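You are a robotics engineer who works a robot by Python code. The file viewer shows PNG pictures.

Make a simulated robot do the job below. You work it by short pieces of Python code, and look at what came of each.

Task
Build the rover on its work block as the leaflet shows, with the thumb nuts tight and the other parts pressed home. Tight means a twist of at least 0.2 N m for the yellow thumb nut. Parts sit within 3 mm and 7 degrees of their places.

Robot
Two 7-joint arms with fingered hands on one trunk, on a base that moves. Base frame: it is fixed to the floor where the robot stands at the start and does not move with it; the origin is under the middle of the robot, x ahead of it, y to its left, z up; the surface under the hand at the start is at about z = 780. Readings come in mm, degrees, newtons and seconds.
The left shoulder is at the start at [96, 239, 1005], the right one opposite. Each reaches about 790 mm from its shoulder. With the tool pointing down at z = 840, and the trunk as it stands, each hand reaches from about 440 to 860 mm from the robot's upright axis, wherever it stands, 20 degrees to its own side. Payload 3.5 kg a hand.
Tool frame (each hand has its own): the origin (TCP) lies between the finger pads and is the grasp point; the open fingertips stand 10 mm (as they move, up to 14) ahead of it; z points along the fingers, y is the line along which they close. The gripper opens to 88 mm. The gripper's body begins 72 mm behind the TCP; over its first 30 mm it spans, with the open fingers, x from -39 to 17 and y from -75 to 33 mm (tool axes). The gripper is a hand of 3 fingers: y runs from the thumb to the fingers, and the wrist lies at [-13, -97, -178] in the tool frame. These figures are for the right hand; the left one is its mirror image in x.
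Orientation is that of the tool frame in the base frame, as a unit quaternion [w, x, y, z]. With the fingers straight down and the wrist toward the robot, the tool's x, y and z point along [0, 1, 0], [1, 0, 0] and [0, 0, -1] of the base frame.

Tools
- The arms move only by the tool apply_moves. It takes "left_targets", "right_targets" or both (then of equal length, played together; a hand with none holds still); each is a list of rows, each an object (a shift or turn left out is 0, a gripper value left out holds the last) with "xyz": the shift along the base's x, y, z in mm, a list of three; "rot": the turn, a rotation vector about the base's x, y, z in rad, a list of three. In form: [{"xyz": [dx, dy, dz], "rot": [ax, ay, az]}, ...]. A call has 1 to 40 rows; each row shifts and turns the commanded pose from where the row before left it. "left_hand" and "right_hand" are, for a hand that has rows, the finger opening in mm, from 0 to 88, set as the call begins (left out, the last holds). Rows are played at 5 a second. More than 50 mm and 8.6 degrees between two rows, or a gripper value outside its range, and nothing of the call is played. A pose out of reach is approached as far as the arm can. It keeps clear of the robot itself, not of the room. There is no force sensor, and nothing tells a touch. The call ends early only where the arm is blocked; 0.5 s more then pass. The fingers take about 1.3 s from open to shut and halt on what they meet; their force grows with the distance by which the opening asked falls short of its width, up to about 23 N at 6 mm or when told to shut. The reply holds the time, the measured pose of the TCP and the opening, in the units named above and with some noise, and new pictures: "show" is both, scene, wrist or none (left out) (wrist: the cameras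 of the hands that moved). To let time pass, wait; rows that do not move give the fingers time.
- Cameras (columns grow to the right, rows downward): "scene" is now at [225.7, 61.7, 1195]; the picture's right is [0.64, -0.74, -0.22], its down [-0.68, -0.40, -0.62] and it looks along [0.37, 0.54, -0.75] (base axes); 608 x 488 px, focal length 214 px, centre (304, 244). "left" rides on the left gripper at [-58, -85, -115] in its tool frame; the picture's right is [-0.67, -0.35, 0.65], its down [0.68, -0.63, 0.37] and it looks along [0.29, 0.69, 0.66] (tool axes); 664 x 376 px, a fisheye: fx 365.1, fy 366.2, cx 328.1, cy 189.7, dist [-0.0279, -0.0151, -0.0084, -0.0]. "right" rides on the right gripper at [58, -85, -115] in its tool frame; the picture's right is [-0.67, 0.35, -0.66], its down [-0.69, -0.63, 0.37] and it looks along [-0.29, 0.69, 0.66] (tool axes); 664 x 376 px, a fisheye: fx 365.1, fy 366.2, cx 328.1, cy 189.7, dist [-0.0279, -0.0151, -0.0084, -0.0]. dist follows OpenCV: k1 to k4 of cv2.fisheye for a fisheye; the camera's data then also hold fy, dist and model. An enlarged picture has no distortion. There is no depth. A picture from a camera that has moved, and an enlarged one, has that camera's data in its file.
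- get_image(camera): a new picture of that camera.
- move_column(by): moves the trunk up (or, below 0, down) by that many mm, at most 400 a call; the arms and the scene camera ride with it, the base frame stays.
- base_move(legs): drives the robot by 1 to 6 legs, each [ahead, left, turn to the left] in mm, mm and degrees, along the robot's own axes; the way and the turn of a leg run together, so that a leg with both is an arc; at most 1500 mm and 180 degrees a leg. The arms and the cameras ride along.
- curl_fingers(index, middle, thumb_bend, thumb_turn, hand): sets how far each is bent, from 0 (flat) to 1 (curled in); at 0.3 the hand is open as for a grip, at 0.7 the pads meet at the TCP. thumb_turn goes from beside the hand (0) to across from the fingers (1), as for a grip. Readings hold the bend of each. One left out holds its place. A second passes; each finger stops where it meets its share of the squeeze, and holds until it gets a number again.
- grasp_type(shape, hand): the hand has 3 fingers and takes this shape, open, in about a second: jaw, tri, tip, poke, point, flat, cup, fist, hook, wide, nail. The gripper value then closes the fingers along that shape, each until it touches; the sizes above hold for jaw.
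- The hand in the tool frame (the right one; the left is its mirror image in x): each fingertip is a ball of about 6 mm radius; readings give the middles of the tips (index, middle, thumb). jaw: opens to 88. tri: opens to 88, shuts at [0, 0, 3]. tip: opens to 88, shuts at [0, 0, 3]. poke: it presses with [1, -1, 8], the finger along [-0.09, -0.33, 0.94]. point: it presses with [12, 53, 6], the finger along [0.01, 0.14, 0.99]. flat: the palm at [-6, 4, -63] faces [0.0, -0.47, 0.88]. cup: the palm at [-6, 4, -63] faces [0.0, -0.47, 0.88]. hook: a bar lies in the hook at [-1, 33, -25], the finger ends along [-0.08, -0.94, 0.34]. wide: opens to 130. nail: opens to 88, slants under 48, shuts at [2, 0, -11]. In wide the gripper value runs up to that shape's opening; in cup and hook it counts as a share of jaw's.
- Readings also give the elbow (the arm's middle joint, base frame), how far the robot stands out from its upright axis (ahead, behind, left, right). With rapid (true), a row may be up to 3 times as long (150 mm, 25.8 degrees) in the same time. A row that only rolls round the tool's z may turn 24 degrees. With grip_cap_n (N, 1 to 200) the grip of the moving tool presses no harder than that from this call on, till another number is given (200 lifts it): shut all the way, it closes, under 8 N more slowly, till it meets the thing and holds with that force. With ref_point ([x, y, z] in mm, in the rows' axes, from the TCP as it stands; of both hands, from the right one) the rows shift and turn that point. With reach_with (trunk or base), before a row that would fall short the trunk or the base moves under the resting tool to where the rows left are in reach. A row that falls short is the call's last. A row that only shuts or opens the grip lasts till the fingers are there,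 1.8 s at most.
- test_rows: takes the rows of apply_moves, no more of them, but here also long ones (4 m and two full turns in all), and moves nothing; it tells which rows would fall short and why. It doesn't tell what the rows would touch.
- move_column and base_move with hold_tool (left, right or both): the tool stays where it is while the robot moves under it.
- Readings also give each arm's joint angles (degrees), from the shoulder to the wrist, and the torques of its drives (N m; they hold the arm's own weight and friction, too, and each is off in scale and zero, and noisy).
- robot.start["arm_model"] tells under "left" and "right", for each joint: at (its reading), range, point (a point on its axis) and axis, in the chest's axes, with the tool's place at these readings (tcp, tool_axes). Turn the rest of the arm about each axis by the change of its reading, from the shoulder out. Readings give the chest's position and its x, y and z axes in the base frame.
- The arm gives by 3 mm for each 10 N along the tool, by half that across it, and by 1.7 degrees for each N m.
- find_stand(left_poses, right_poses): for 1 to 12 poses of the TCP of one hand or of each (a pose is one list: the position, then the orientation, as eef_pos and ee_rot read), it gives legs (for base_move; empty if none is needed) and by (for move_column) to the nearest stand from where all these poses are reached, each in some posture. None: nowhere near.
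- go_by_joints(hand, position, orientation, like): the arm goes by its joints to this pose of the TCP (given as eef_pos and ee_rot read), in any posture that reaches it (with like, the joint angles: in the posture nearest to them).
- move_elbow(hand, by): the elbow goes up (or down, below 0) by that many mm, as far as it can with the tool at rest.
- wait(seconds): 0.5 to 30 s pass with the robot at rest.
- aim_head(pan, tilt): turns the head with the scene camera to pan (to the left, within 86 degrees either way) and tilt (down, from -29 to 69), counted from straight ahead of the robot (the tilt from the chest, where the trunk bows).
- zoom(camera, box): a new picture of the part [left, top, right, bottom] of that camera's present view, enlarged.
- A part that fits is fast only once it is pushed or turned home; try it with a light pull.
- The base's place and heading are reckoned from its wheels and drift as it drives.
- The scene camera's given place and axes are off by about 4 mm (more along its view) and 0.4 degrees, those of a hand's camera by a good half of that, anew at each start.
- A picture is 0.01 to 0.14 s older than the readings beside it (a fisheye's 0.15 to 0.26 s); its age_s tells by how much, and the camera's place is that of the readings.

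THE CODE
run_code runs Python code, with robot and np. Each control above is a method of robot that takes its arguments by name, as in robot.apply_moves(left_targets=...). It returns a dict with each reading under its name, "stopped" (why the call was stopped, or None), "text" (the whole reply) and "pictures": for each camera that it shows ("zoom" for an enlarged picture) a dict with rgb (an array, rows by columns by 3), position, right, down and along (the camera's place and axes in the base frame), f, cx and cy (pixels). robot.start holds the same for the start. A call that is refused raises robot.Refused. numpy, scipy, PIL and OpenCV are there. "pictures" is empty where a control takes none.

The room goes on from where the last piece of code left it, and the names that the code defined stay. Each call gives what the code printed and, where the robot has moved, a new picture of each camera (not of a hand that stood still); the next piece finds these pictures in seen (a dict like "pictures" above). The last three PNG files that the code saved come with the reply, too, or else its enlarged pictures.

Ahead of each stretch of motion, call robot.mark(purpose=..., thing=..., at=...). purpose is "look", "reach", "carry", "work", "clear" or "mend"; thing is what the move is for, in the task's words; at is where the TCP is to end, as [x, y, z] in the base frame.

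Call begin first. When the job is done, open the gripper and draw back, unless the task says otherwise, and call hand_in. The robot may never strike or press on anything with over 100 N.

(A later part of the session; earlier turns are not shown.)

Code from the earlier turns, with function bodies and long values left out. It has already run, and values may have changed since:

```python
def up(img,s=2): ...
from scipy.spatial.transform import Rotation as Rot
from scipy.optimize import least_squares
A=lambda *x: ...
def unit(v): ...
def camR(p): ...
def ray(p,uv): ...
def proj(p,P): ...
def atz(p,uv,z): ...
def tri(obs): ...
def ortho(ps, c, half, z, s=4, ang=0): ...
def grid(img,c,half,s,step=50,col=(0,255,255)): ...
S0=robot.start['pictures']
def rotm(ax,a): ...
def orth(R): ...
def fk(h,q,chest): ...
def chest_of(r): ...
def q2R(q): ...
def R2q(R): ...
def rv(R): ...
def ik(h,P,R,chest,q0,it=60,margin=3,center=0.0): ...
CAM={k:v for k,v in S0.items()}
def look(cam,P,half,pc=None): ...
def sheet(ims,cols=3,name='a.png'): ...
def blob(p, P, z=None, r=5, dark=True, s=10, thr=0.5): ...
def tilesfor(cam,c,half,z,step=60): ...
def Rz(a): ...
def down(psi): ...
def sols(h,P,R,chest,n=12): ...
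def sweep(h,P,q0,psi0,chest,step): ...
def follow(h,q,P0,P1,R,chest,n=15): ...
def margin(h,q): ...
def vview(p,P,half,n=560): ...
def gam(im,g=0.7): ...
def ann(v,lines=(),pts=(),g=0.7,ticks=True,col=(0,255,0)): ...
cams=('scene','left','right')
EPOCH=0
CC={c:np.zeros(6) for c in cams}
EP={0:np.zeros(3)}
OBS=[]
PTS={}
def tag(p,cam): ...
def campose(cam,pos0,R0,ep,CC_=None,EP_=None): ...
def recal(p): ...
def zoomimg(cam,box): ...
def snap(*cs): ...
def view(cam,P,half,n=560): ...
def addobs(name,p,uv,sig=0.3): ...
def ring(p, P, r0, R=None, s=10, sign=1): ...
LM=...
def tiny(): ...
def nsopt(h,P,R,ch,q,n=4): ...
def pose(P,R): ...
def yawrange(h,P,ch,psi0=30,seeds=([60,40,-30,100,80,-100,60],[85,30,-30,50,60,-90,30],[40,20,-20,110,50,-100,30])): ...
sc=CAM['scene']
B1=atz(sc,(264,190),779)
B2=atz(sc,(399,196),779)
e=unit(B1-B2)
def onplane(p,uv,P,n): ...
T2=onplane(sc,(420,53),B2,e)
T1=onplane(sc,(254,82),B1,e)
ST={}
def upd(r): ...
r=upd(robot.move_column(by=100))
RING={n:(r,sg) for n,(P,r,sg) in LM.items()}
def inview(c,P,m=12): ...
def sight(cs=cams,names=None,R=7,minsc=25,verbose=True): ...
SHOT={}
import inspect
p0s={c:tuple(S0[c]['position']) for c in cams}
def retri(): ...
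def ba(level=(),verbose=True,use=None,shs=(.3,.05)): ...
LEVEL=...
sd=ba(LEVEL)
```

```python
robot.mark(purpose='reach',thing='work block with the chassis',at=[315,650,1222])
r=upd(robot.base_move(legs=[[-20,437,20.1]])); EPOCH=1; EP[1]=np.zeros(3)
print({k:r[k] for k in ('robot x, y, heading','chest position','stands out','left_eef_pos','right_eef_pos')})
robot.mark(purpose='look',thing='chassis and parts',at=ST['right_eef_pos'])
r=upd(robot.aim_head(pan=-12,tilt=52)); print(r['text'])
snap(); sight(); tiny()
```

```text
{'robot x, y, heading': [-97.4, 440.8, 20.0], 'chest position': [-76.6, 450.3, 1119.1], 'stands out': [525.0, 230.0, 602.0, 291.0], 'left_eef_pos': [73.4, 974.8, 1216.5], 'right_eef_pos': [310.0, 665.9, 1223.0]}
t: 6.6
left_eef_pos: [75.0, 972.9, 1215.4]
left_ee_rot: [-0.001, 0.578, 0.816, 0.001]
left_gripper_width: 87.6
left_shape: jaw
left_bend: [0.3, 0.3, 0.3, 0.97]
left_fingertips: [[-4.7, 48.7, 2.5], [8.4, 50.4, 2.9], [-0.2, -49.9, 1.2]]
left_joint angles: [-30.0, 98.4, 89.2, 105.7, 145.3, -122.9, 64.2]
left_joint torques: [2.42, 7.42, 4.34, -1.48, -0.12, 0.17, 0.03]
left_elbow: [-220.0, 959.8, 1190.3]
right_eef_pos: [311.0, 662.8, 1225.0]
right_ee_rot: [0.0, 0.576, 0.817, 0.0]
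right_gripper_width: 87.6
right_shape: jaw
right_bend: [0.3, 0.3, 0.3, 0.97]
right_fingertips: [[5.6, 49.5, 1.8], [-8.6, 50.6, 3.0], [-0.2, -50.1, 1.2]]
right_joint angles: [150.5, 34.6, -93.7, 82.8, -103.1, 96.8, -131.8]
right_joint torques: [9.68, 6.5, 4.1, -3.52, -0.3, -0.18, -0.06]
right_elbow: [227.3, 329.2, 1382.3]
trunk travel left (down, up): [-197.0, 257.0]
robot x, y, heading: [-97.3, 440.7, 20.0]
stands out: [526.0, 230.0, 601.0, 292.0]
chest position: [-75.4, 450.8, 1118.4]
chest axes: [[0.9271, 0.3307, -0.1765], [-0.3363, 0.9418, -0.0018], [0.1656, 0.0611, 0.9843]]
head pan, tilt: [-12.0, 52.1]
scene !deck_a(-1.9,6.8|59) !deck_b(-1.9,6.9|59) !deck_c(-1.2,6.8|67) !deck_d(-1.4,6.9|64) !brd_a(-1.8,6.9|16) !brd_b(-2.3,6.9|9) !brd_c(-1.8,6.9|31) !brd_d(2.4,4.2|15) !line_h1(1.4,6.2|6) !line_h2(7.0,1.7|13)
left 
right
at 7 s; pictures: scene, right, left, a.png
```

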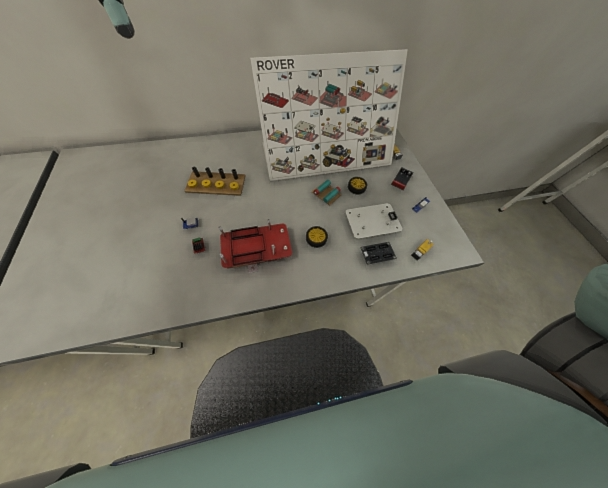

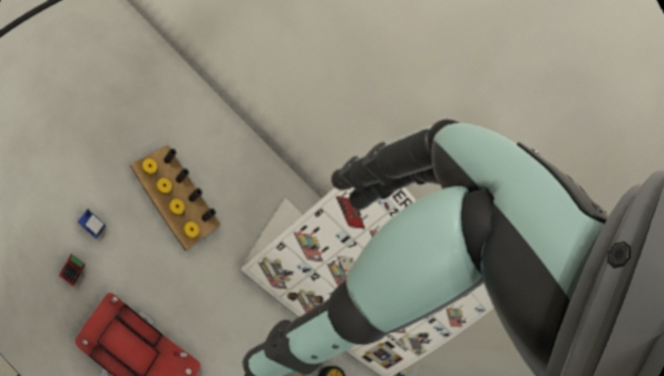

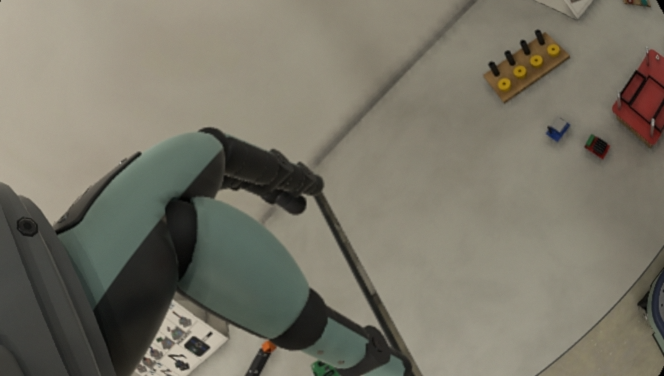

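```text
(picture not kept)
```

```python
RING['line_h1']=(2.5,1); RING['line_h2']=(2.5,1)
OBS[:]=[o for o in OBS if o['ep']==0]
del RING['line_h1'],RING['line_h2']
for n in PTS: PTS[n]=PTS[n]+A(-1.5,9,0)
EP[0]=A(-1.5,9,0)
sight(['scene']); sd=ba(LEVEL)
V1={c:view(c,(292,618,825),105,800) for c in cams}
sheet([ann(V1[c]) for c in ('scene','right')],2,'a.png'); sheet([ann(V1['left'])],1,'b.png')
```

```text
scene deck_a(-0.4,-2.2|60) deck_b(-0.4,-1.8|62) deck_c(0.2,-2.1|67) deck_d(0.1,-1.8|69) brd_a(-0.8,-1.1|54) brd_b(-0.8,-0.8|71) brd_c(-0.2,-1.2|73) brd_d(-0.1,-0.9|75)
scene [-0.81 -0.82  4.25 -0.29  0.06  0.19] +- [1.7  1.62 1.76 0.13 0.12 0.12]
left [ 0.27 -1.89 -1.47 -0.06  0.32 -0.04] +- [1.5  1.49 1.86 0.12 0.14 0.12]
right [-0.84 -0.35  0.14 -0.18 -0.42 -0.09] +- [1.56 1.54 1.84 0.14 0.15 0.14]
EP {0: array([-1.31,  7.82, -0.35]), 1: array([0., 0., 0.])} rms 0.15 shot rms [0.2  0.29 0.31 0.05 0.09 0.05] bad [('deck_b', 'right', 0.4), ('motor1_base', 'right', 0.4), ('holder_rtr', 'scene', 0.4), ('holder_rtr', 'right', 0.3), ('motor1_base', 'scene', 0.3)]
at 7 s; pictures: a.png, b.png
```

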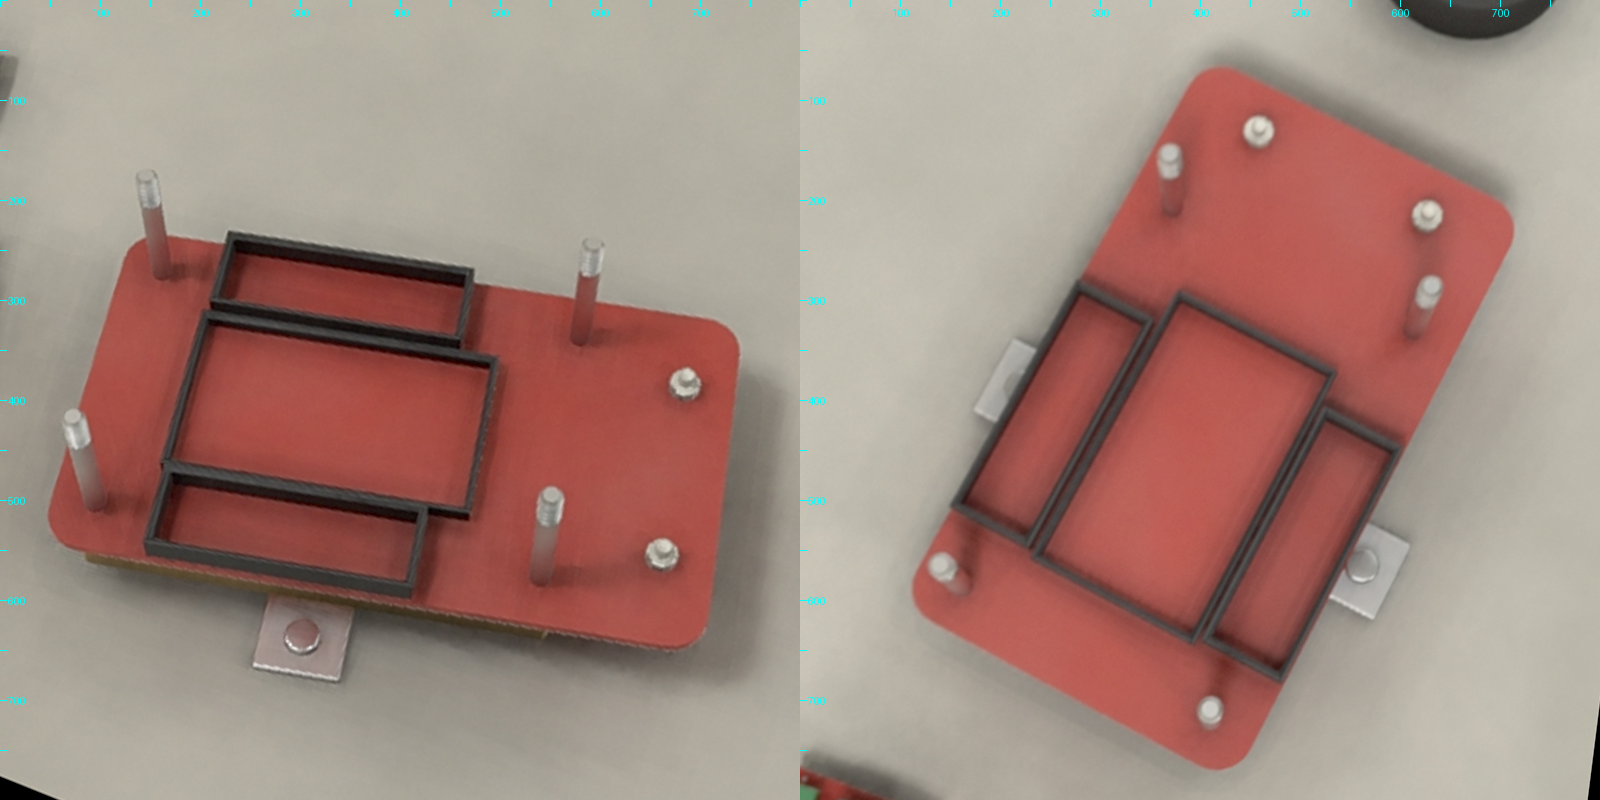

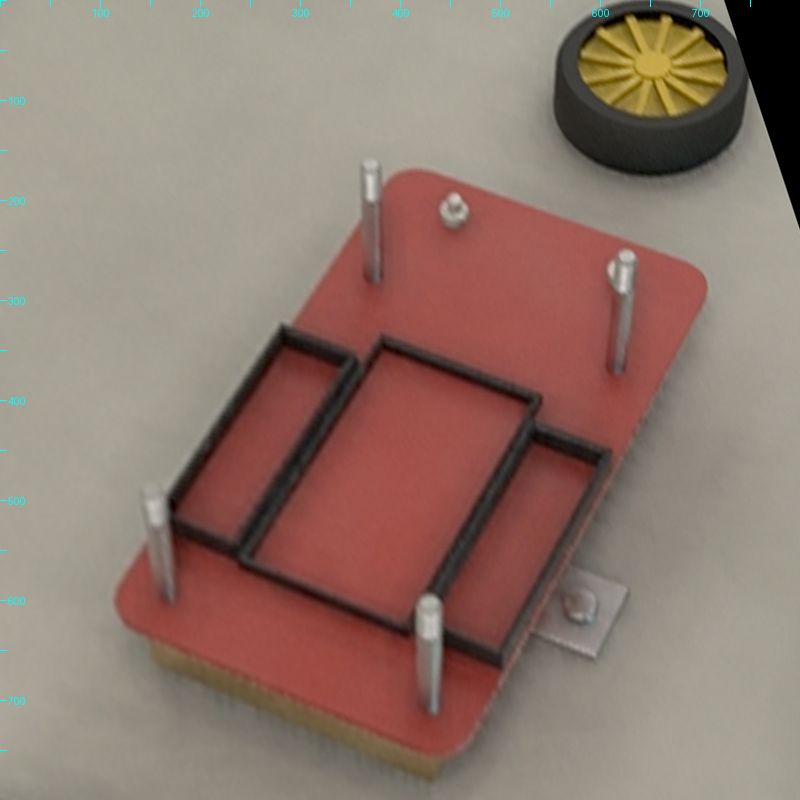

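```python
pk={'sRL':[(146,177),(153,490),(140,565)],'sRR':[(72,416),(429,602),(411,709)],'sFL':[(593,245),(371,165),(370,153)],'sFR':[(552,494),(627,256),(632,285)],
'bRL':[(160,274),(166,596),(159,585)],'bRR':[(96,504),(431,708),None],'bFL':[(581,340),(374,277),(372,208)],'bFR':[(541,579),(617,368),(614,330)],
'pL':[(687,375),(454,199),(459,127)],'pR':[(664,546),None,(629,211)],
'hRL':[(203,310),(238,563),(231,559)],'hRR':[(161,465),(410,634),(398,643)],'hFL':[(498,356),(382,335),(379,290)],'hFR':[(472,515),(541,397),(537,372)],
'mLro':[(228,231),(165,513),(150,505)],'mLfo':[(474,268),(282,324),(278,280)],'mLfi':[(462,342),(360,357),(351,319)],
'mRro':[(144,544),(503,661),(483,680)],'mRfo':[(412,586),(612,452),(600,447)],'mRfi':[(428,506),(535,425),(526,407)]}
for n,uv in pk.items():
    o=[(V1[c],u) for c,u in zip(cams,uv) if u]; PTS[n]=tri(o)[0]
    for p,u in o: addobs(n,p,u,0.3 if n[0] in 'sp' else 0.5)
LEVEL+=[['sRL','sRR','sFL','sFR'],['hRL','hRR','hFL','hFR'],['mLro','mLfo','mRro','mRfo'],['bRL','bRR','bFL','bFR']]
sd=ba(LEVEL)
CH={}
def fitch():
    S=np.array([PTS[n] for n in ('sRL','sRR','sFL','sFR')]); c=S.mean(0); fx=(S[2]+S[3]-S[0]-S[1]); fy=(S[0]+S[2]-S[1]-S[3])
    f=fx*120+A(fy[1],-fy[0],0)*76; CH['th']=np.degrees(np.arctan2(f[1],f[0])); CH['o']=A(c[0],c[1],np.mean([PTS[n][2] for n in('bRL','bRR','bFL','bFR')]))
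fitch(); print(CH)
def C(*p): return CH['o']+Rz(CH['th'])@A(*p)
def Ci(P): return Rz(CH['th']).T@(A(P)-CH['o'])
for n in pk: print(n,Ci(PTS[n]))
print(PTS['deck_a'],PTS['holder_rbl'],sd['sRL'])
V1={(k,c):view(c,P,hf) for c in cams for k,P,hf in [('tray',(497,810,800),90),('mod',(303,800,795),60)]}
sheet([ann(V1['tray',c]) for c in cams],3,'a.png'); sheet([ann(V1['mod',c]) for c in cams],3,'b.png')
```

```text
scene [ 2.15 -1.49  5.98 -0.29  0.06  0.05] +- [1.21 1.39 1.35 0.11 0.11 0.11]
left [ 1.01 -3.7   1.03 -0.04  0.24 -0.18] +- [1.33 1.33 1.55 0.11 0.12 0.1 ]
right [-0.79 -0.77  2.83 -0.08 -0.34 -0.11] +- [1.41 1.3  1.55 0.13 0.14 0.11]
EP {0: array([-2.73,  5.99, -0.29]), 1: array([0., 0., 0.])} rms 0.33 shot rms [0.21 0.28 0.29 0.06 0.09 0.05] bad [('mLro', 'left', 2.1), ('mRro', 'left', 1.0), ('mRfi', 'left', 1.0), ('mRfi', 'scene', 0.8), ('bRL', 'right', 0.7)]
{'th': np.float64(-70.01432139117512), 'o': array([287.17, 628.84, 809.62])}
sRL [-58.85  36.74  46.45]
sRR [-58.93 -36.76  46.75]
sFL [58.88 36.79 46.42]
sFR [ 58.91 -36.77  46.62]
bRL [-59.34  37.32  -0.02]
bRR [-59.08 -37.2    0.03]
bFL [59.14 36.85 -0.03]
bFR [ 59.09 -37.21   0.02]
pL [88.56 25.73  8.26]
pR [ 88.6  -26.1    8.04]
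hRL [-44.4   24.15   4.25]
hRR [-44.   -24.78   4.24]
hFL [38.14 24.07  4.35]
hFR [ 38.25 -24.07   4.18]
mLro [-42.11  48.79   7.79]
mLfo [27.21 48.97  7.79]
mLfi [27.54 26.07  5.97]
mRro [-42.32 -49.3    7.61]
mRfo [ 27.08 -48.59   7.67]
mRfi [ 27.26 -26.11   7.19]
[483.8  262.82 792.82] [588.86 241.31 781.96] [1.89 1.07 2.86]
at 7 s; pictures: a.png, b.png
```

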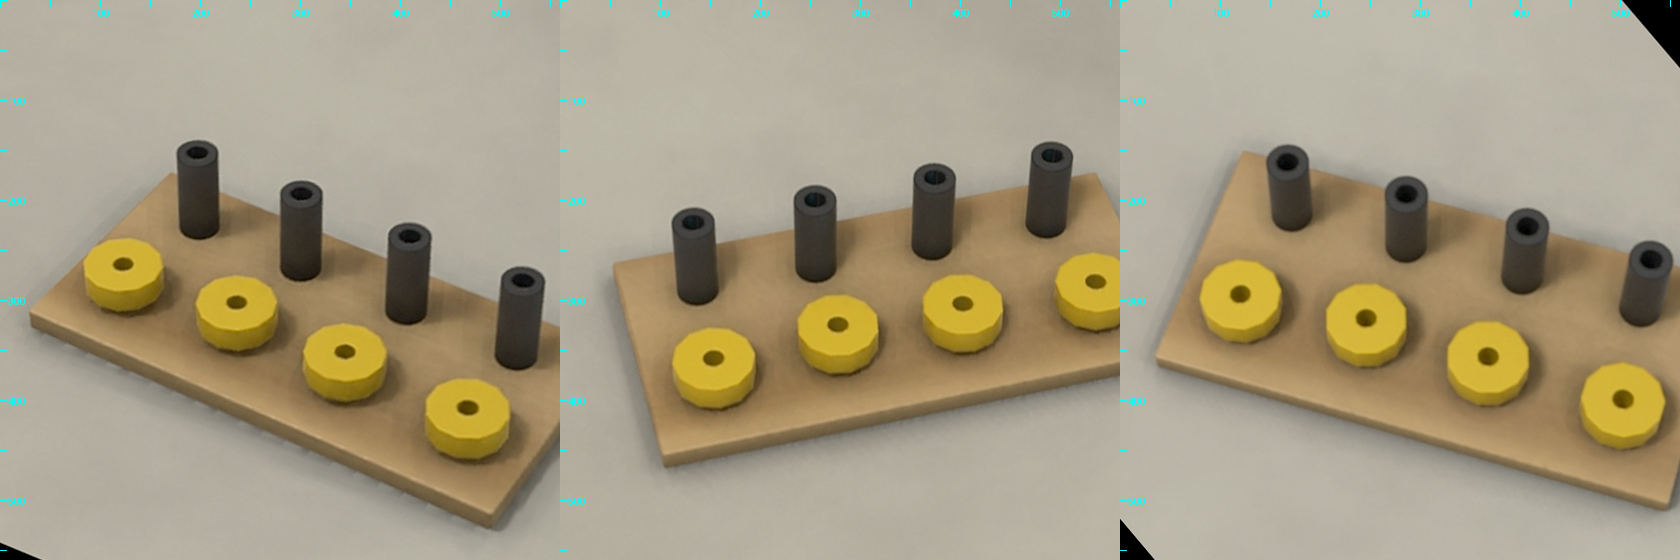

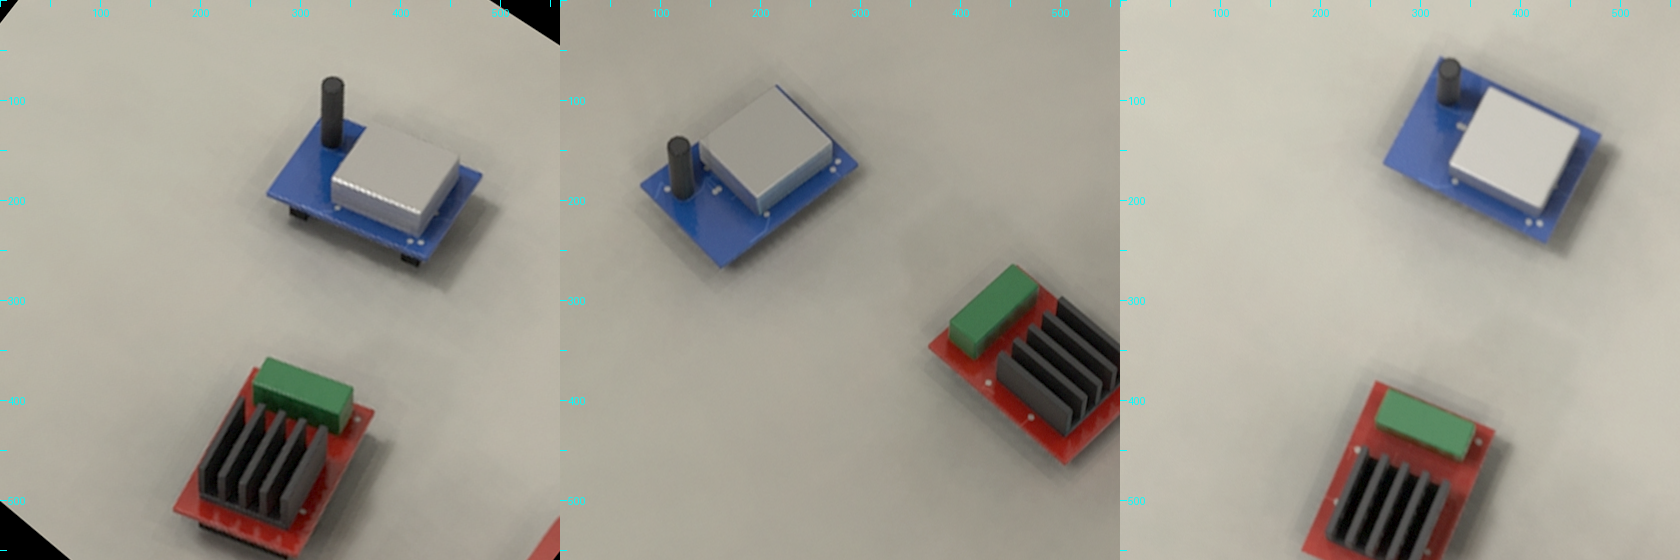

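```python
pk={'nut1':[(123,264),(153,358),(120,294)],'nut2':[(236,302),(278,324),(246,318)],'nut3':[(345,351),(402,303),(368,356)],'nut4':[(467,407),(535,281),(503,399)],
'sp1':[(197,152),(134,221),(167,161)],'sp2':[(301,193),(254,199),(286,193)],'sp3':[(409,236),(374,177),(407,226)],'sp4':[(522,280),(492,155),(531,259)]}
def pick(V,pk,sig=0.3):
    for n,uv in pk.items():
        o=[(v,u) for v,u in zip(V,uv) if u]
        for p,u in o: addobs(n,p,u,sig)
        if len(o)>1: PTS[n],res=tri(o); print(n,PTS[n],res)
pick([V1['tray',c] for c in cams],pk)
pick([V1['mod',c] for c in cams],{'ant':[(333,84),(119,146),(329,68)],'blu1':[(267,194),(161,268),(263,163)],'blu2':[(425,259),(298,165),(427,243)],'blu3':[(482,175),(216,85),(481,135)],'blu4':[None,(80,185),(319,56)]})
LEVEL+=[['nut1','nut2','nut3','nut4'],['sp1','sp2','sp3','sp4']]
sd=ba(LEVEL); fitch(); print(CH)
hc=np.mean([PTS['holder_'+k] for k in('rtl','rtr','btl','btr')],0); hd=PTS['holder_btl']+PTS['holder_btr']-PTS['holder_rtl']-PTS['holder_rtr']; hpsi=np.degrees(np.arctan2(hd[1],hd[0])); print(hc,hpsi,np.linalg.norm(hd)/2)
def chest(): return chest_of(ST)
def postures(h,P,R,n=25,br=-1):
    S=[(margin(h,q),q,pts) for q,pts in sols(h,P,R,chest(),n) if br*q[5]>=0]
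    S.sort(key=lambda t:-t[0]); return S
uv_=lambda P:(Rz(-20)@A(P))
for h,P,R in [('right',A(520,260,960),down(-15)),('left',C(-190,70,130),down(-60))]:
    S=postures(h,P,R); print(h,P)
    for m,q,pts in S[:6]: print(round(m),q.round(),pts[3].round())
    q0=A(ST[h+'_joint angles'])
    for t in np.linspace(0,1,9):
        p,Rt,J,pts=fk(h,q0*(1-t)+S[0][1]*t,chest()); print('  ',uv_(p).round(),uv_(pts[5]).round(),uv_(pts[3]).round())
tiny()
```

```text
nut1 [471.46 854.57 800.52] [0.49 0.97 0.51]
nut2 [478.95 813.97 800.87] [0.41 0.98 0.58]
nut3 [481.86 773.46 800.44] [0.48 0.92 0.46]
nut4 [484.14 729.47 800.72] [0.41 0.86 0.47]
sp1 [511.32 855.09 821.27] [0.34 1.05 0.76]
sp2 [515.74 815.84 820.43] [0.44 0.94 0.51]
sp3 [519.33 776.1  820.5 ] [0.37 0.87 0.51]
sp4 [522.99 736.31 820.81] [0.38 0.9  0.54]
ant [337.16 826.29 810.87] [0.7  1.19 0.54]
blu1 [316.78 823.45 790.94] [0.72 1.21 0.53]
blu2 [332.94 787.39 791.22] [0.57 1.15 0.71]
blu3 [358.17 798.79 791.11] [0.54 0.89 0.37]
blu4 [341.81 834.97 790.39] [0.78 0.78]
scene [ 3.01 -1.03  5.88 -0.24 -0.    0.04] +- [1.01 1.28 1.33 0.1  0.09 0.1 ]
left [ 0.78 -4.3   1.3  -0.07  0.29 -0.16] +- [1.31 1.27 1.5  0.1  0.11 0.1 ]
right [-1.13 -0.73  2.92 -0.08 -0.29 -0.12] +- [1.35 1.28 1.49 0.12 0.12 0.1 ]
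EP {0: array([-2.72,  6.08, -0.25]), 1: array([0., 0., 0.])} rms 0.31 shot rms [0.22 0.28 0.29 0.06 0.08 0.05] bad [('mLro', 'left', 2.2), ('mRfi', 'left', 1.0), ('mRro', 'left', 1.0), ('bRL', 'right', 0.8), ('mRfi', 'scene', 0.8)]
{'th': np.float64(-70.00875514090787), 'o': array([287.24, 628.66, 809.69])}
[614.46 205.28 798.29] -25.380678807407744 76.98021638527192
right [520. 260. 960.]
24 [  40.   54.   -3.  113.   86. -140.  109.] [274.  87. 977.]
23 [  40.   53.   -3.  113.   86. -141.  109.] [274.  88. 976.]
23 [  56.   -0.   39.  114.   23. -140.   46.] [256. 344. 915.]
18 [  60.   -5.   45.  114.   12. -133.   35.] [253. 373. 929.]
17 [  52.    5.   33.  114.   35. -147.   58.] [259. 313. 905.]
10 [  70.  -13.   58.  114.   -5. -120.   17.] [248. 420. 964.]
   [ 517.  516. 1226.] [ 419.  503. 1403.] [ 325.  233. 1380.]
   [ 474.  611. 1213.] [ 448.  482. 1368.] [ 372.  208. 1333.]
   [ 461.  648. 1290.] [ 475.  451. 1337.] [ 405.  179. 1278.]
   [ 531.  598. 1374.] [ 499.  410. 1307.] [ 423.  147. 1218.]
   [ 644.  483. 1374.] [ 518.  358. 1275.] [ 425.  113. 1158.]
   [ 722.  352. 1279.] [ 530.  299. 1240.] [ 411.   79. 1100.]
   [ 725.  238. 1146.] [ 531.  236. 1203.] [ 381.   46. 1048.]
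   [ 665.  147. 1031.] [ 518.  172. 1168.] [ 339.   15. 1007.]
   [578.  66. 960.] [ 491.  112. 1138.] [287. -12. 977.]
left [288.07 831.15 939.69]
35 [  46.   43.   -2.   99.  128. -129.    5.] [ 13. 918. 956.]
16 [ 95.  82. -91. 101. 148. -59. -43.] [ -22.  976. 1189.]
6 [ 111.   80. -114.  100.  158.  -52.  -54.] [ -12.  963. 1227.]
5 [ 130.    2.  142.  100.  -51. -113. -110.] [ 185.  672. 1244.]
3 [ 110.  -13.  112.  101.    5. -161.  -69.] [ 201.  639. 1132.]
3 [ 114.   79. -118.  100.  161.  -50.  -57.] [  -9.  959. 1234.]
   [ 400.  888. 1219.] [ 303.  901. 1397.] [ 118.  980. 1191.]
   [ 396.  927. 1184.] [ 302.  946. 1362.] [ 109.  987. 1154.]
   [ 400.  950. 1138.] [ 311.  981. 1318.] [ 112.  990. 1111.]
   [ 415.  954. 1087.] [ 334. 1002. 1267.] [ 127.  987. 1068.]
   [ 439.  937. 1037.] [ 370. 1003. 1216.] [ 154.  977. 1028.]
   [471. 898. 994.] [ 416.  981. 1171.] [190. 959. 995.]
   [505. 839. 962.] [ 467.  935. 1137.] [234. 933. 970.]
   [535. 766. 945.] [ 515.  867. 1119.] [280. 899. 957.]
   [555. 682. 940.] [ 551.  780. 1118.] [326. 858. 956.]
at 7 s; pictures: a.png
```

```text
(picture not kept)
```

```python
CMD={}
def L(x): return [float(v) for v in x]
def meas(h): return A(ST[h+'_eef_pos']),q2R(ST[h+'_ee_rot'])
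def psi_of(R): return np.degrees(np.arctan2(R[1,1],R[0,1]))
def rep(h):
    p,R=meas(h); P,Rc=CMD[h]
    print(h,'t',ST['t'],'at',p,'err',p-P,'rot',np.degrees(rv(R@Rc.T)),'w',ST[h+'_gripper_width'],'q',A(ST[h+'_joint angles']).round().astype(int),'elb',A(ST[h+'_elbow']).round(),'trunk',ST['trunk travel left (down, up)'][0])
def gj(h,P,R,like=None):
    kw={} if like is None else dict(like=L(like))
    upd(robot.go_by_joints(hand=h,position=L(P),orientation=R2q(R),**kw)); CMD[h]=(A(P),R); rep(h)
def mark(purpose,thing,at): robot.mark(purpose=purpose,thing=thing,at=L(np.round(A(at),1)))
P=C(-190,70,130); mark('look','chassis pockets and studs',P)
gj('left',P,down(-60),[46,43,-2,99,128,-129,5])
snap(); sight(); 
P=A(535,250,940); mark('reach','battery holder',P)
S=postures('right',P,down(-20)); print([(round(m),q.round()) for m,q,_ in S[:3]])
gj('right',P,down(-20),[45,50,-5,108,80,-138,110])
snap(); sight(); tiny()
```

```text
left t 9.8 at [286.8 830.7 940.3] err [-1.27 -0.45  0.61] rot [-0.06  0.22 -0.09] w 87.6 q [  46   46   -4  100  129 -124    3] elb [  6. 928. 967.] trunk -197.0
scene deck_a(0.6,0.3|60) deck_b(0.6,0.2|61) deck_c(0.6,0.2|66) deck_d(0.6,0.1|69) brd_a(0.2,0.6|54) brd_b(0.2,0.5|70) brd_c(0.2,0.4|74) brd_d(0.4,0.4|76)
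left deck_c(-2.8,1.8|70)
right 
[(35, array([  48.,   74.,  -28.,  109.,   84., -114.,  114.])), (34, array([  50.,   76.,  -32.,  110.,   84., -111.,  114.])), (33, array([100.,  88., -98., 111.,  84., -81., 117.]))]
right t 14.6 at [535.4 249.4 941. ] err [ 0.4 -0.6  1. ] rot [-0.16  0.03  0.05] w 87.8 q [  39   54   -5  110   81 -137  110] elb [273.  85. 972.] trunk -197.0
scene deck_a(0.6,0.3|63) deck_b(0.6,0.2|60) deck_c(0.6,0.3|66) deck_d(0.6,0.2|68) brd_a(0.2,0.4|53) brd_b(0.4,0.4|70) brd_c(0.2,0.4|74) brd_d(0.4,0.4|75)
left deck_c(0.1,1.6|65)
right deck_a(1.2,0.1|89)
at 15 s; pictures: scene, right, left, a.png
```

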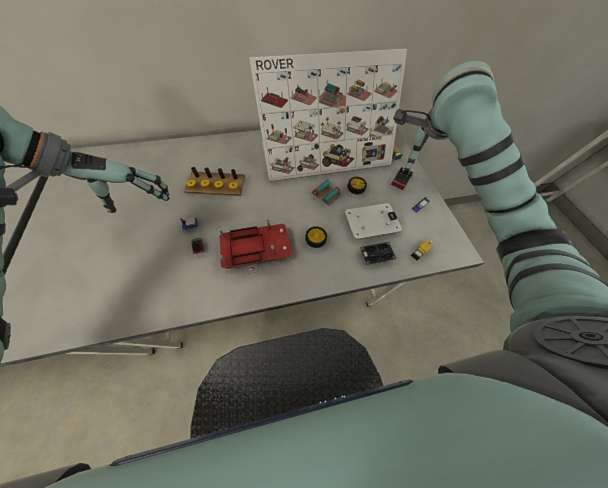

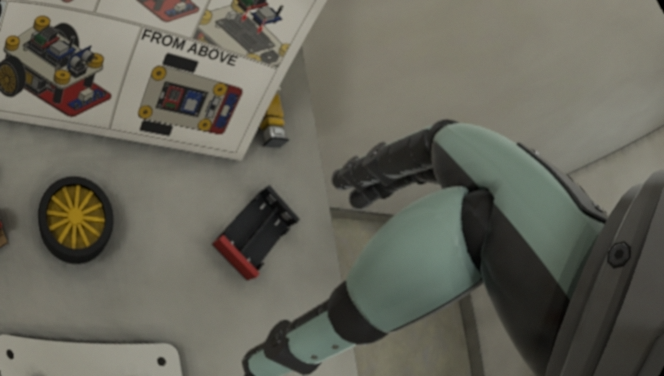

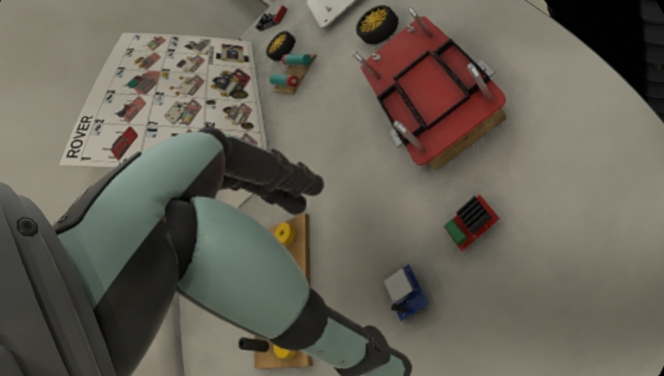

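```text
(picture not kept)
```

```python
def box(T,lo,hi):
    (x0,y0,z0),(x1,y1,z1)=lo,hi; R,t=T; q=[(x0,y0),(x1,y0),(x1,y1),(x0,y1),(x0,y0)]
    Ls=[[t+R@A(x,y,z) for x,y in q] for z in (z0,z1)]+[[t+R@A(x,y,z0),t+R@A(x,y,z1)] for x,y in q[:4]]
    return Ls
def rect(T,x0,x1,y0,y1,z):
    R,t=T; return [[t+R@A(x,y,z) for x,y in [(x0,y0),(x1,y0),(x1,y1),(x0,y1),(x0,y0)]]]
def circ(T,c,r,ax=2):
    R,t=T; a=np.linspace(0,2*np.pi,33); E=np.eye(3); return [[t+R@(A(c)+r*(np.cos(k)*E[(ax+1)%3]+np.sin(k)*E[(ax+2)%3])) for k in a]]
Va=view('right',hc-A(0,0,8),55,700); Vs=view('scene',hc-A(0,0,8),55,700)
sheet([ann(v,pts=[PTS[n] for n in PTS if n.startswith('holder')]) for v in (Va,Vs)],2,'a.png')
Vl=view('left',C(10,0,15),90,900); CHN=['sRL','sRR','sFL','sFR','pL','pR','hRL','hRR','hFL','hFR','mLro','mLfo','mLfi','mRro','mRfo','mRfi']
ann(Vl,pts=[PTS[n] for n in CHN]).save('b.png')
```

```text
at 15 s; pictures: a.png, b.png
```

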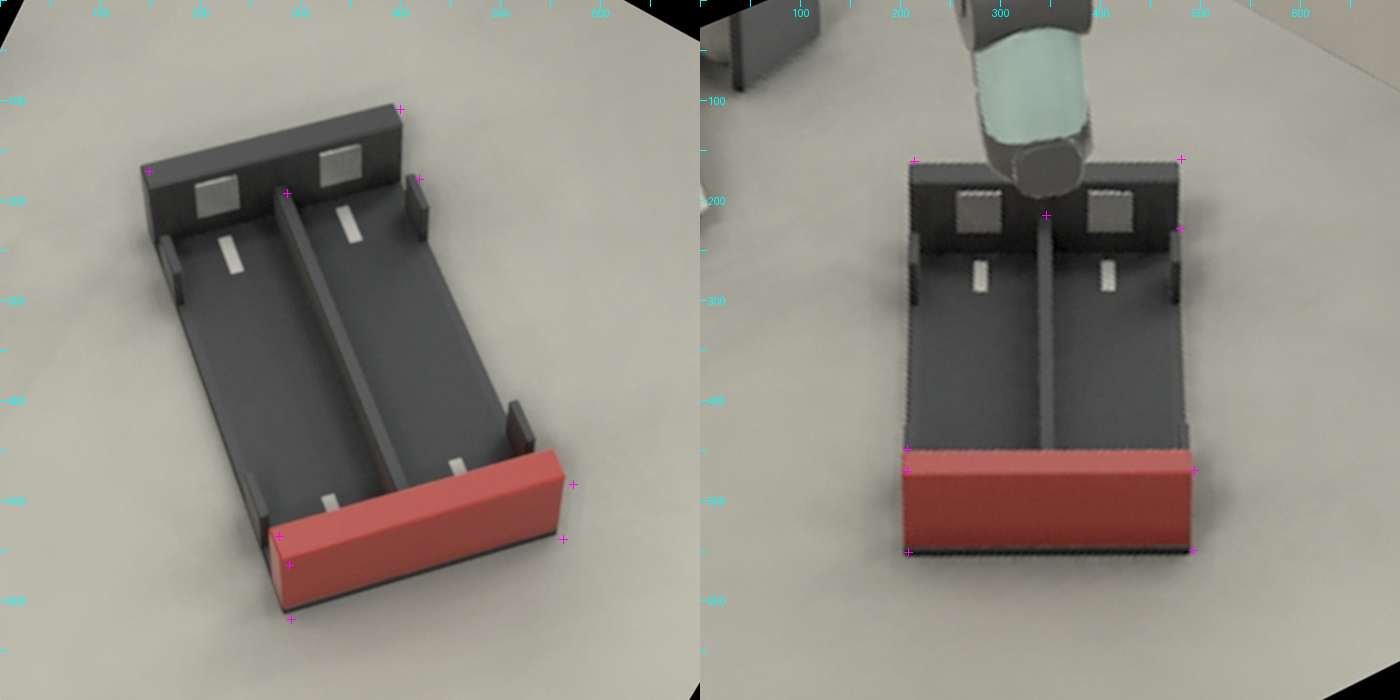

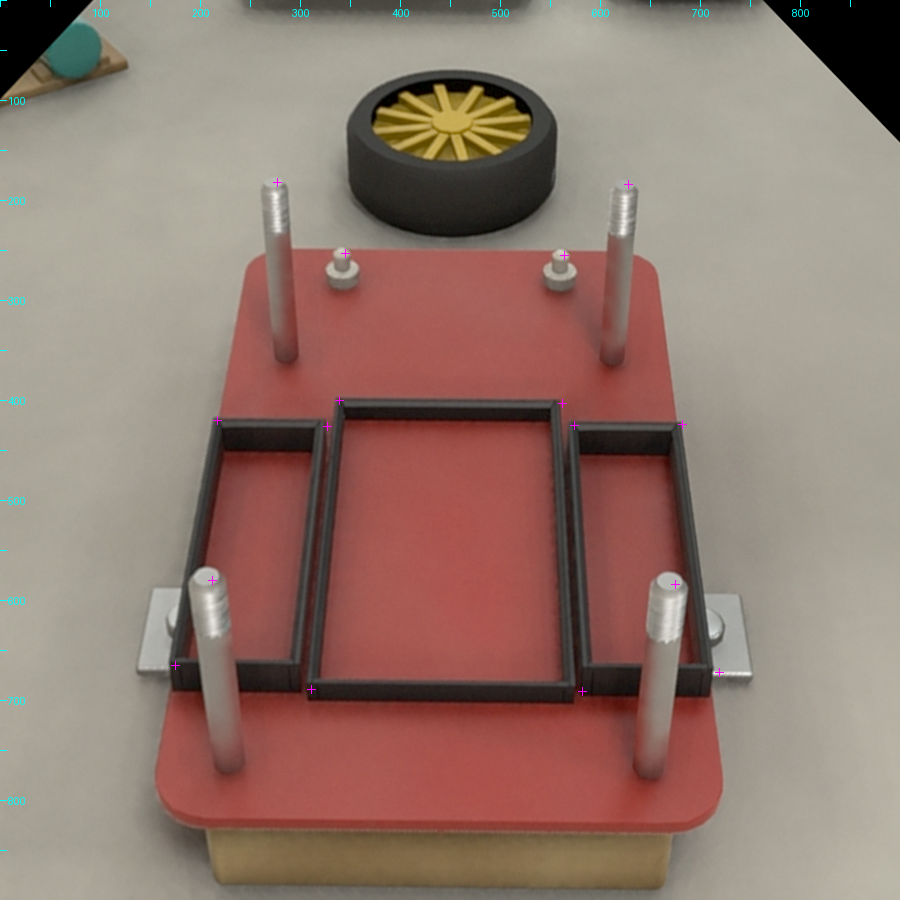

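```python
src=inspect.getsource(ba) if False else None
def ba(level=None,verbose=True,use=None):
    level=LEVEL if level is None else level
    O=[o for o in OBS if use is None or use(o)]
    cnt={}
    for o in O: cnt[o['n']]=cnt.get(o['n'],0)+1
    names=[n for n in cnt if cnt[n]>1]; O=[o for o in O if cnt[o['n']]>1]
    eps=[e for e in EP if e!=EPOCH]; sh=sorted({(o['cam'],o['ep'])+tuple(o['pos0']) for o in O})
    si=np.array([sh.index((o['cam'],o['ep'])+tuple(o['pos0'])) for o in O]); ni=np.array([names.index(o['n']) for o in O])
    ci=np.array([cams.index(o['cam']) for o in O]); ei=np.array([eps.index(o['ep']) if o['ep'] in eps else len(eps) for o in O])
    pos0=np.array([o['pos0'] for o in O]); R0=np.array([o['R0'] for o in O]); D=np.array([o['d'] for o in O]); sg=np.array([o['sig'] for o in O])
    d0=np.array([np.linalg.norm(PTS[o['n']]-o['pos0']) for o in O])
    x0=np.r_[np.concatenate([CC[c] for c in cams]),np.concatenate([EP[e] for e in eps]+[np.zeros(0)]),np.concatenate([SHOT.get(s,np.zeros(6)) for s in sh]),np.concatenate([PTS[n] for n in names])]
    a=18; b=a+3*len(eps); c_=b+6*len(sh); pri=np.r_[3,3,5,.35,.35,.35,2,2,3,.2,.2,.2,2,2,3,.2,.2,.2]
    shp=np.concatenate([A(.3,.3,.3,.04,.04,.04) if s[0]=='scene' else A(.7,.7,.7,.15,.15,.15) for s in sh])
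    def f(x,full=False):
        Cc=x[:a].reshape(3,6)[ci]+x[b:c_].reshape(-1,6)[si]; E=np.vstack([x[a:b].reshape(-1,3),np.zeros((1,3))])[ei]; X=x[c_:].reshape(-1,3)
        Q=Rot.from_euler('z',E[:,2:3],degrees=True)
        pos=Q.apply(pos0+np.einsum('nij,nj->ni',R0,Cc[:,:3])-A(300,400,0))+A(300,400,0)+np.c_[E[:,:2],np.zeros(len(E))]
        d=Q.apply(np.einsum('nij,nj->ni',R0,Rot.from_rotvec(np.radians(Cc[:,3:])).apply(D)))
        w=X[ni]-pos; r=np.cross(w,d)*(d0/np.linalg.norm(w,axis=1))[:,None]
        if full: return np.linalg.norm(r,axis=1)
        r=r/sg[:,None]; nr=np.linalg.norm(r,axis=1,keepdims=True); r=r/(1+(nr/2.5)**2)**.25
        lv=[]
        for g in level:
            g=[names.index(n) for n in g if n in names]
            if g: lv+=list((X[g,2]-X[g,2].mean())/0.2)
        return np.r_[r.ravel(),x[:a]/pri,x[a:b]/np.tile([20,20,2],len(eps)),x[b:c_]/shp,lv]
    x=x0
    for it in range(6):
        r=f(x); J=np.empty((len(r),len(x)))
        for k in range(len(x)): y=x.copy(); y[k]+=1e-3; J[:,k]=(f(y)-r)/1e-3
        H=J.T@J+1e-4*np.eye(len(x)); dx=-np.linalg.solve(H,J.T@r); x=x+dx
        if np.abs(dx).max()<0.02: break
    for k,c in enumerate(cams): CC[c]=x[6*k:6*k+6].copy()
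    for k,e in enumerate(eps): EP[e]=x[a+3*k:a+3*k+3].copy()
    for k,n in enumerate(names): PTS[n]=x[c_+3*k:c_+3*k+3].copy()
    for k,s_ in enumerate(sh): SHOT[s_]=x[b+6*k:b+6*k+6]
    for p in CAM.values(): recal(p)
    r=f(x,True); sd=np.sqrt(np.diag(np.linalg.inv(H)))
    for o,ri in zip(O,r): o['res']=ri
    if verbose:
        for k,c in enumerate(cams): print(c,CC[c],'+-',sd[6*k:6*k+6])
        print('EP',EP,'rms',np.sqrt((r**2).mean()).round(2),'shot chi',np.sqrt(((x[b:c_]/shp).reshape(-1,6)**2).mean(0)),'bad',[(O[i]['n'],O[i]['cam'],float(r[i].round(1))) for i in np.argsort(-r)[:5]])
    return dict(zip(names,sd[c_:].reshape(-1,3)))
def recal(p):
    k=(p['cam'],p['ep'])+tuple(p['pos0']); cc={p['cam']:CC[p['cam']]+SHOT.get(k,np.zeros(6))}
    pos,R=campose(p['cam'],p['pos0'],p['R0'],p['ep'],cc); R=R@p['Rv']
    p['position']=pos; p['right'],p['down'],p['along']=R.T; return p
def obs1(v,d,sig=0.25):
    for n,u in d.items(): addobs(n,v,u,sig)
obs1(Vl,dict(sFL=(275,185),sFR=(624,190),sRL=(207,576),sRR=(669,581),pL=(342,252),pR=(561,254),hFL=(335,399),hFR=(560,401),hRL=(307,684),hRR=(575,687),mLfo=(215,419),mLfi=(326,420),mRfi=(569,422),mRfo=(681,423),mLro=(171,665),mRro=(712,670)))
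obs1(Va,{'holder_'+k:u for k,u in dict(btl=(141,166),btr=(394,103),rtl=(275,553),rtr=(566,474),rbl=(283,613),rbr=(557,534),rtl_in=(269,527)).items()},0.2)
obs1(Vs,{'holder_'+k:u for k,u in dict(btl=(210,163),btr=(478,162),rtl=(203,473),rtr=(492,472),rbl=(205,556),rbr=(490,555),rtl_in=(204,451)).items()})
sd=ba(); fitch(); print(CH,sd['sRL'])
for n in CHN: print(n,Ci(PTS[n]),end='; ')
hc=np.mean([PTS['holder_'+k] for k in('rtl','rtr','btl','btr')],0); hd=PTS['holder_btl']+PTS['holder_btr']-PTS['holder_rtl']-PTS['holder_rtr']; hpsi=np.degrees(np.arctan2(hd[1],hd[0])); print('\n',hc,hpsi,np.linalg.norm(hd)/2,PTS['holder_rbl'],np.linalg.norm(PTS['holder_rtl']-PTS['holder_rtr']))
# ---- path helpers
def path(h,wps,v=40,w=7.5,blend=25,ease=True,start=None,vend=None):
    P0,R0=start or CMD[h]; Ps=[P0]; Rs=[R0]
    for wp in wps:
        P,R=wp if isinstance(wp,tuple) else (wp,Rs[-1])
        Ps.append(A(P)); Rs.append(R)
    K=v/w; dense=[]; S=[0]
    for i in range(len(Ps)-1): S.append(S[-1]+max(np.linalg.norm(Ps[i+1]-Ps[i]),K*np.degrees(np.linalg.norm(rv(Rs[i+1]@Rs[i].T))),1e-6))
    S=A(S)
    def at(s):
        i=int(np.clip(np.searchsorted(S,s,side='right')-1,0,len(Ps)-2)); t=(s-S[i])/(S[i+1]-S[i])
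        return Ps[i]+t*(Ps[i+1]-Ps[i]),Rot.from_rotvec(t*rv(Rs[i+1]@Rs[i].T)).as_matrix()@Rs[i]
    def sm(s):
        for i in range(1,len(S)-1):
            b=min(blend,(S[i]-S[i-1])/2,(S[i+1]-S[i])/2)
            if b>0 and abs(s-S[i])<b:
                t=(s-S[i]+b)/(2*b); (a,Ra),(c,Rc)=at(S[i]-b),at(S[i]+b)
                P=(1-t)**2*a+2*t*(1-t)*Ps[i]+t*t*c
                return P,Rot.from_rotvec((1-t)**2*rv(Ra@Rs[i].T)+t*t*rv(Rc@Rs[i].T)).as_matrix()@Rs[i]
        return at(s)
    T=S[-1]; ve=vend or min(v,10); ss=[0]
    while ss[-1]<T:
        s=ss[-1]; ss.append(s+(min(v,min(v,10)+0.7*s,ve+0.4*max(T-s-ve,0)) if ease else v))
    ss=A(ss[1:])*T/ss[-1]
    return [sm(s) for s in ss[:-1]]+[(Ps[-1],Rs[-1])]
def torows(h,poses,start=None):
    P0,R0=start or CMD[h]; rows=[]
    for P,R in poses:
        rows.append({'xyz':L(P-P0),'rot':L(rv(R@R0.T))}); P0,R0=P,R
    return rows
def play(left=None,right=None,lh=None,rh=None,cap=None,quiet=False,**kw):
    hp={h:p for h,p in (('left',left),('right',right)) if p}; n=max(len(p) for p in hp.values())
    hp={h:list(p)+[p[-1]]*(n-len(p)) for h,p in hp.items()}
    for i in range(0,n,40):
        a=dict(kw)
        for h,p in hp.items(): a[h+'_targets']=torows(h,p[i:i+40])
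        if i==0:
            if lh is not None: a['left_hand']=float(lh)
            if rh is not None: a['right_hand']=float(rh)
            if cap: a['grip_cap_n']=float(cap)
        r=upd(robot.apply_moves(**a)); LOG.append({k:v for k,v in r.items() if k!='pictures'})
        for h,p in hp.items(): CMD[h]=p[i:i+40][-1]
        extra=[l for l in r['text'].split('\n') if l.split(':')[0] not in KNOWN]
        if extra: print('NOTE',extra)
        if r.get('stopped'): break
    if not quiet:
        for h in hp: rep(h)
    return not r.get('stopped')
KNOWN=set(robot.start.keys()); LOG=[]
def mv(h,wps,hand=None,cap=None,quiet=False,**kw):
    return play(**{h:path(h,wps,**kw),h[0]+'h':hand},cap=cap,quiet=quiet)
def grip(h,w,cap=None,quiet=False): return play(**{h:[CMD[h]],h[0]+'h':w},cap=cap,quiet=quiet)
def test(h,wps):
    ps=[]; R=CMD[h][1]
    for wp in wps:
        P,R=wp if isinstance(wp,tuple) else (wp,R); ps.append((A(P),R))
    t=robot.test_rows(**{h+'_targets':torows(h,ps)})['text']; print('\n'.join(l for l in t.split('\n') if 'fingertips' not in l))
Z=A(0,0,1)
G=A(hc[0],hc[1],hc[2]-1.5)+down(hpsi)@A(1,0,0)
test('right',[(G+45*Z,down(hpsi)),G,G+100*Z,(A(450,420,920),down(40)),(C(-3,0,90),down(110)),C(-3,0,15)])
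tiny()
```

```text
scene [ 2.03 -0.72  4.96 -0.07  0.04  0.03] +- [0.98 1.1  1.29 0.08 0.07 0.09]
left [ 0.84 -4.23 -0.71 -0.01  0.08 -0.17] +- [1.07 1.02 1.29 0.1  0.1  0.1 ]
right [-1.6   0.45  0.91  0.1  -0.11 -0.03] +- [1.22 1.16 1.32 0.12 0.11 0.12]
EP {0: array([-2.04,  7.11, -0.25]), 1: array([0., 0., 0.])} rms 0.33 shot chi [0.3  0.45 0.48 0.42 0.66 0.38] bad [('mLro', 'left', 2.3), ('mRfi', 'left', 1.5), ('mRro', 'left', 1.1), ('sFR', 'left', 0.9), ('mLfi', 'right', 0.9)]
{'th': np.float64(-70.02906200014058), 'o': array([287.48, 629.22, 812.13])} [0.91 0.86 1.61]
sRL [-58.67  36.71  46.2 ]; sRR [-58.74 -36.73  46.29]; sFL [58.7  36.68 46.05]; sFR [ 58.72 -36.66  46.08]; pL [88.28 25.76  8.58]; pR [ 88.33 -25.99   8.45]; hRL [-44.15  24.16   4.58]; hRR [-43.92 -24.44   4.5 ]; hFL [38.02 24.28  4.58]; hFR [ 38.08 -24.15   4.53]; mLro [-42.25  48.8    7.65]; mLfo [27.18 48.91  7.71]; mLfi [27.34 25.53  7.42]; mRro [-42.22 -48.97   7.58]; mRfo [ 27.02 -48.84   7.72]; mRfi [ 27.22 -25.75   7.63]; 
 [614.87 206.56 800.67] -25.370184229545167 76.74107319789636 [589.33 242.66 784.3 ] 43.52299087620034
every row is in reach
at 15 s; pictures: scene, a.png
```

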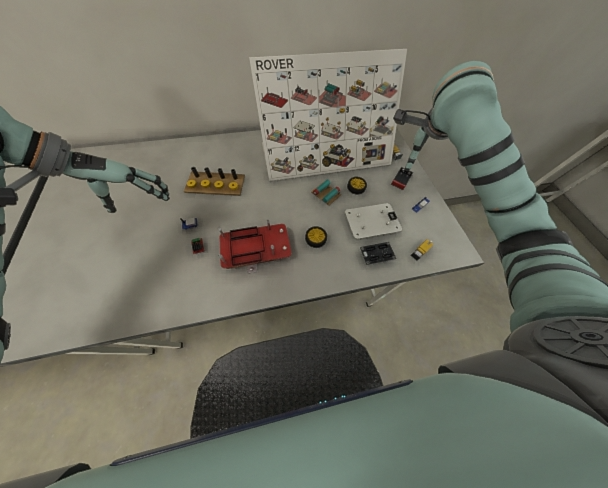

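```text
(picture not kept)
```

```python
mark('reach','battery holder',G)
mv('right',[(G+60*Z+A(-10,5,0),down(hpsi)),G+25*Z])
snap()
def tips(h,pose=None):
    P,R=pose or CMD[h]; return [P+R@A(t) for t in ST[h+'_fingertips']]
def ball(v,P,r=6):
    e1=v['right']; e2=v['down']; return [[P+r*(np.cos(a)*e1+np.sin(a)*e2) for a in np.linspace(0,6.29,25)]]
def balls(v,h,pose=None): return sum([ball(v,t) for t in tips(h,pose)],[])
Va=view('right',hc+10*Z,68,800); Vs=view('scene',hc+10*Z,68,800)
sheet([ann(v,balls(v,'right',meas('right')),pts=[PTS[n] for n in PTS if n.startswith('holder')]) for v in (Va,Vs)],2,'a.png')
```

```text
NOTE ["right joints allow a turn about the tool's z of: [80.0, -110.0]"]
right t 16.4 at [615.8 207.5 823.8] err [ 0.5   0.04 -0.37] rot [ 0.12 -0.19  0.21] w 87.8 q [ 39  49 -11  83  52 -99  87] elb [269. 101. 955.] trunk -197.0
at 16 s; pictures: scene, right, a.png
```

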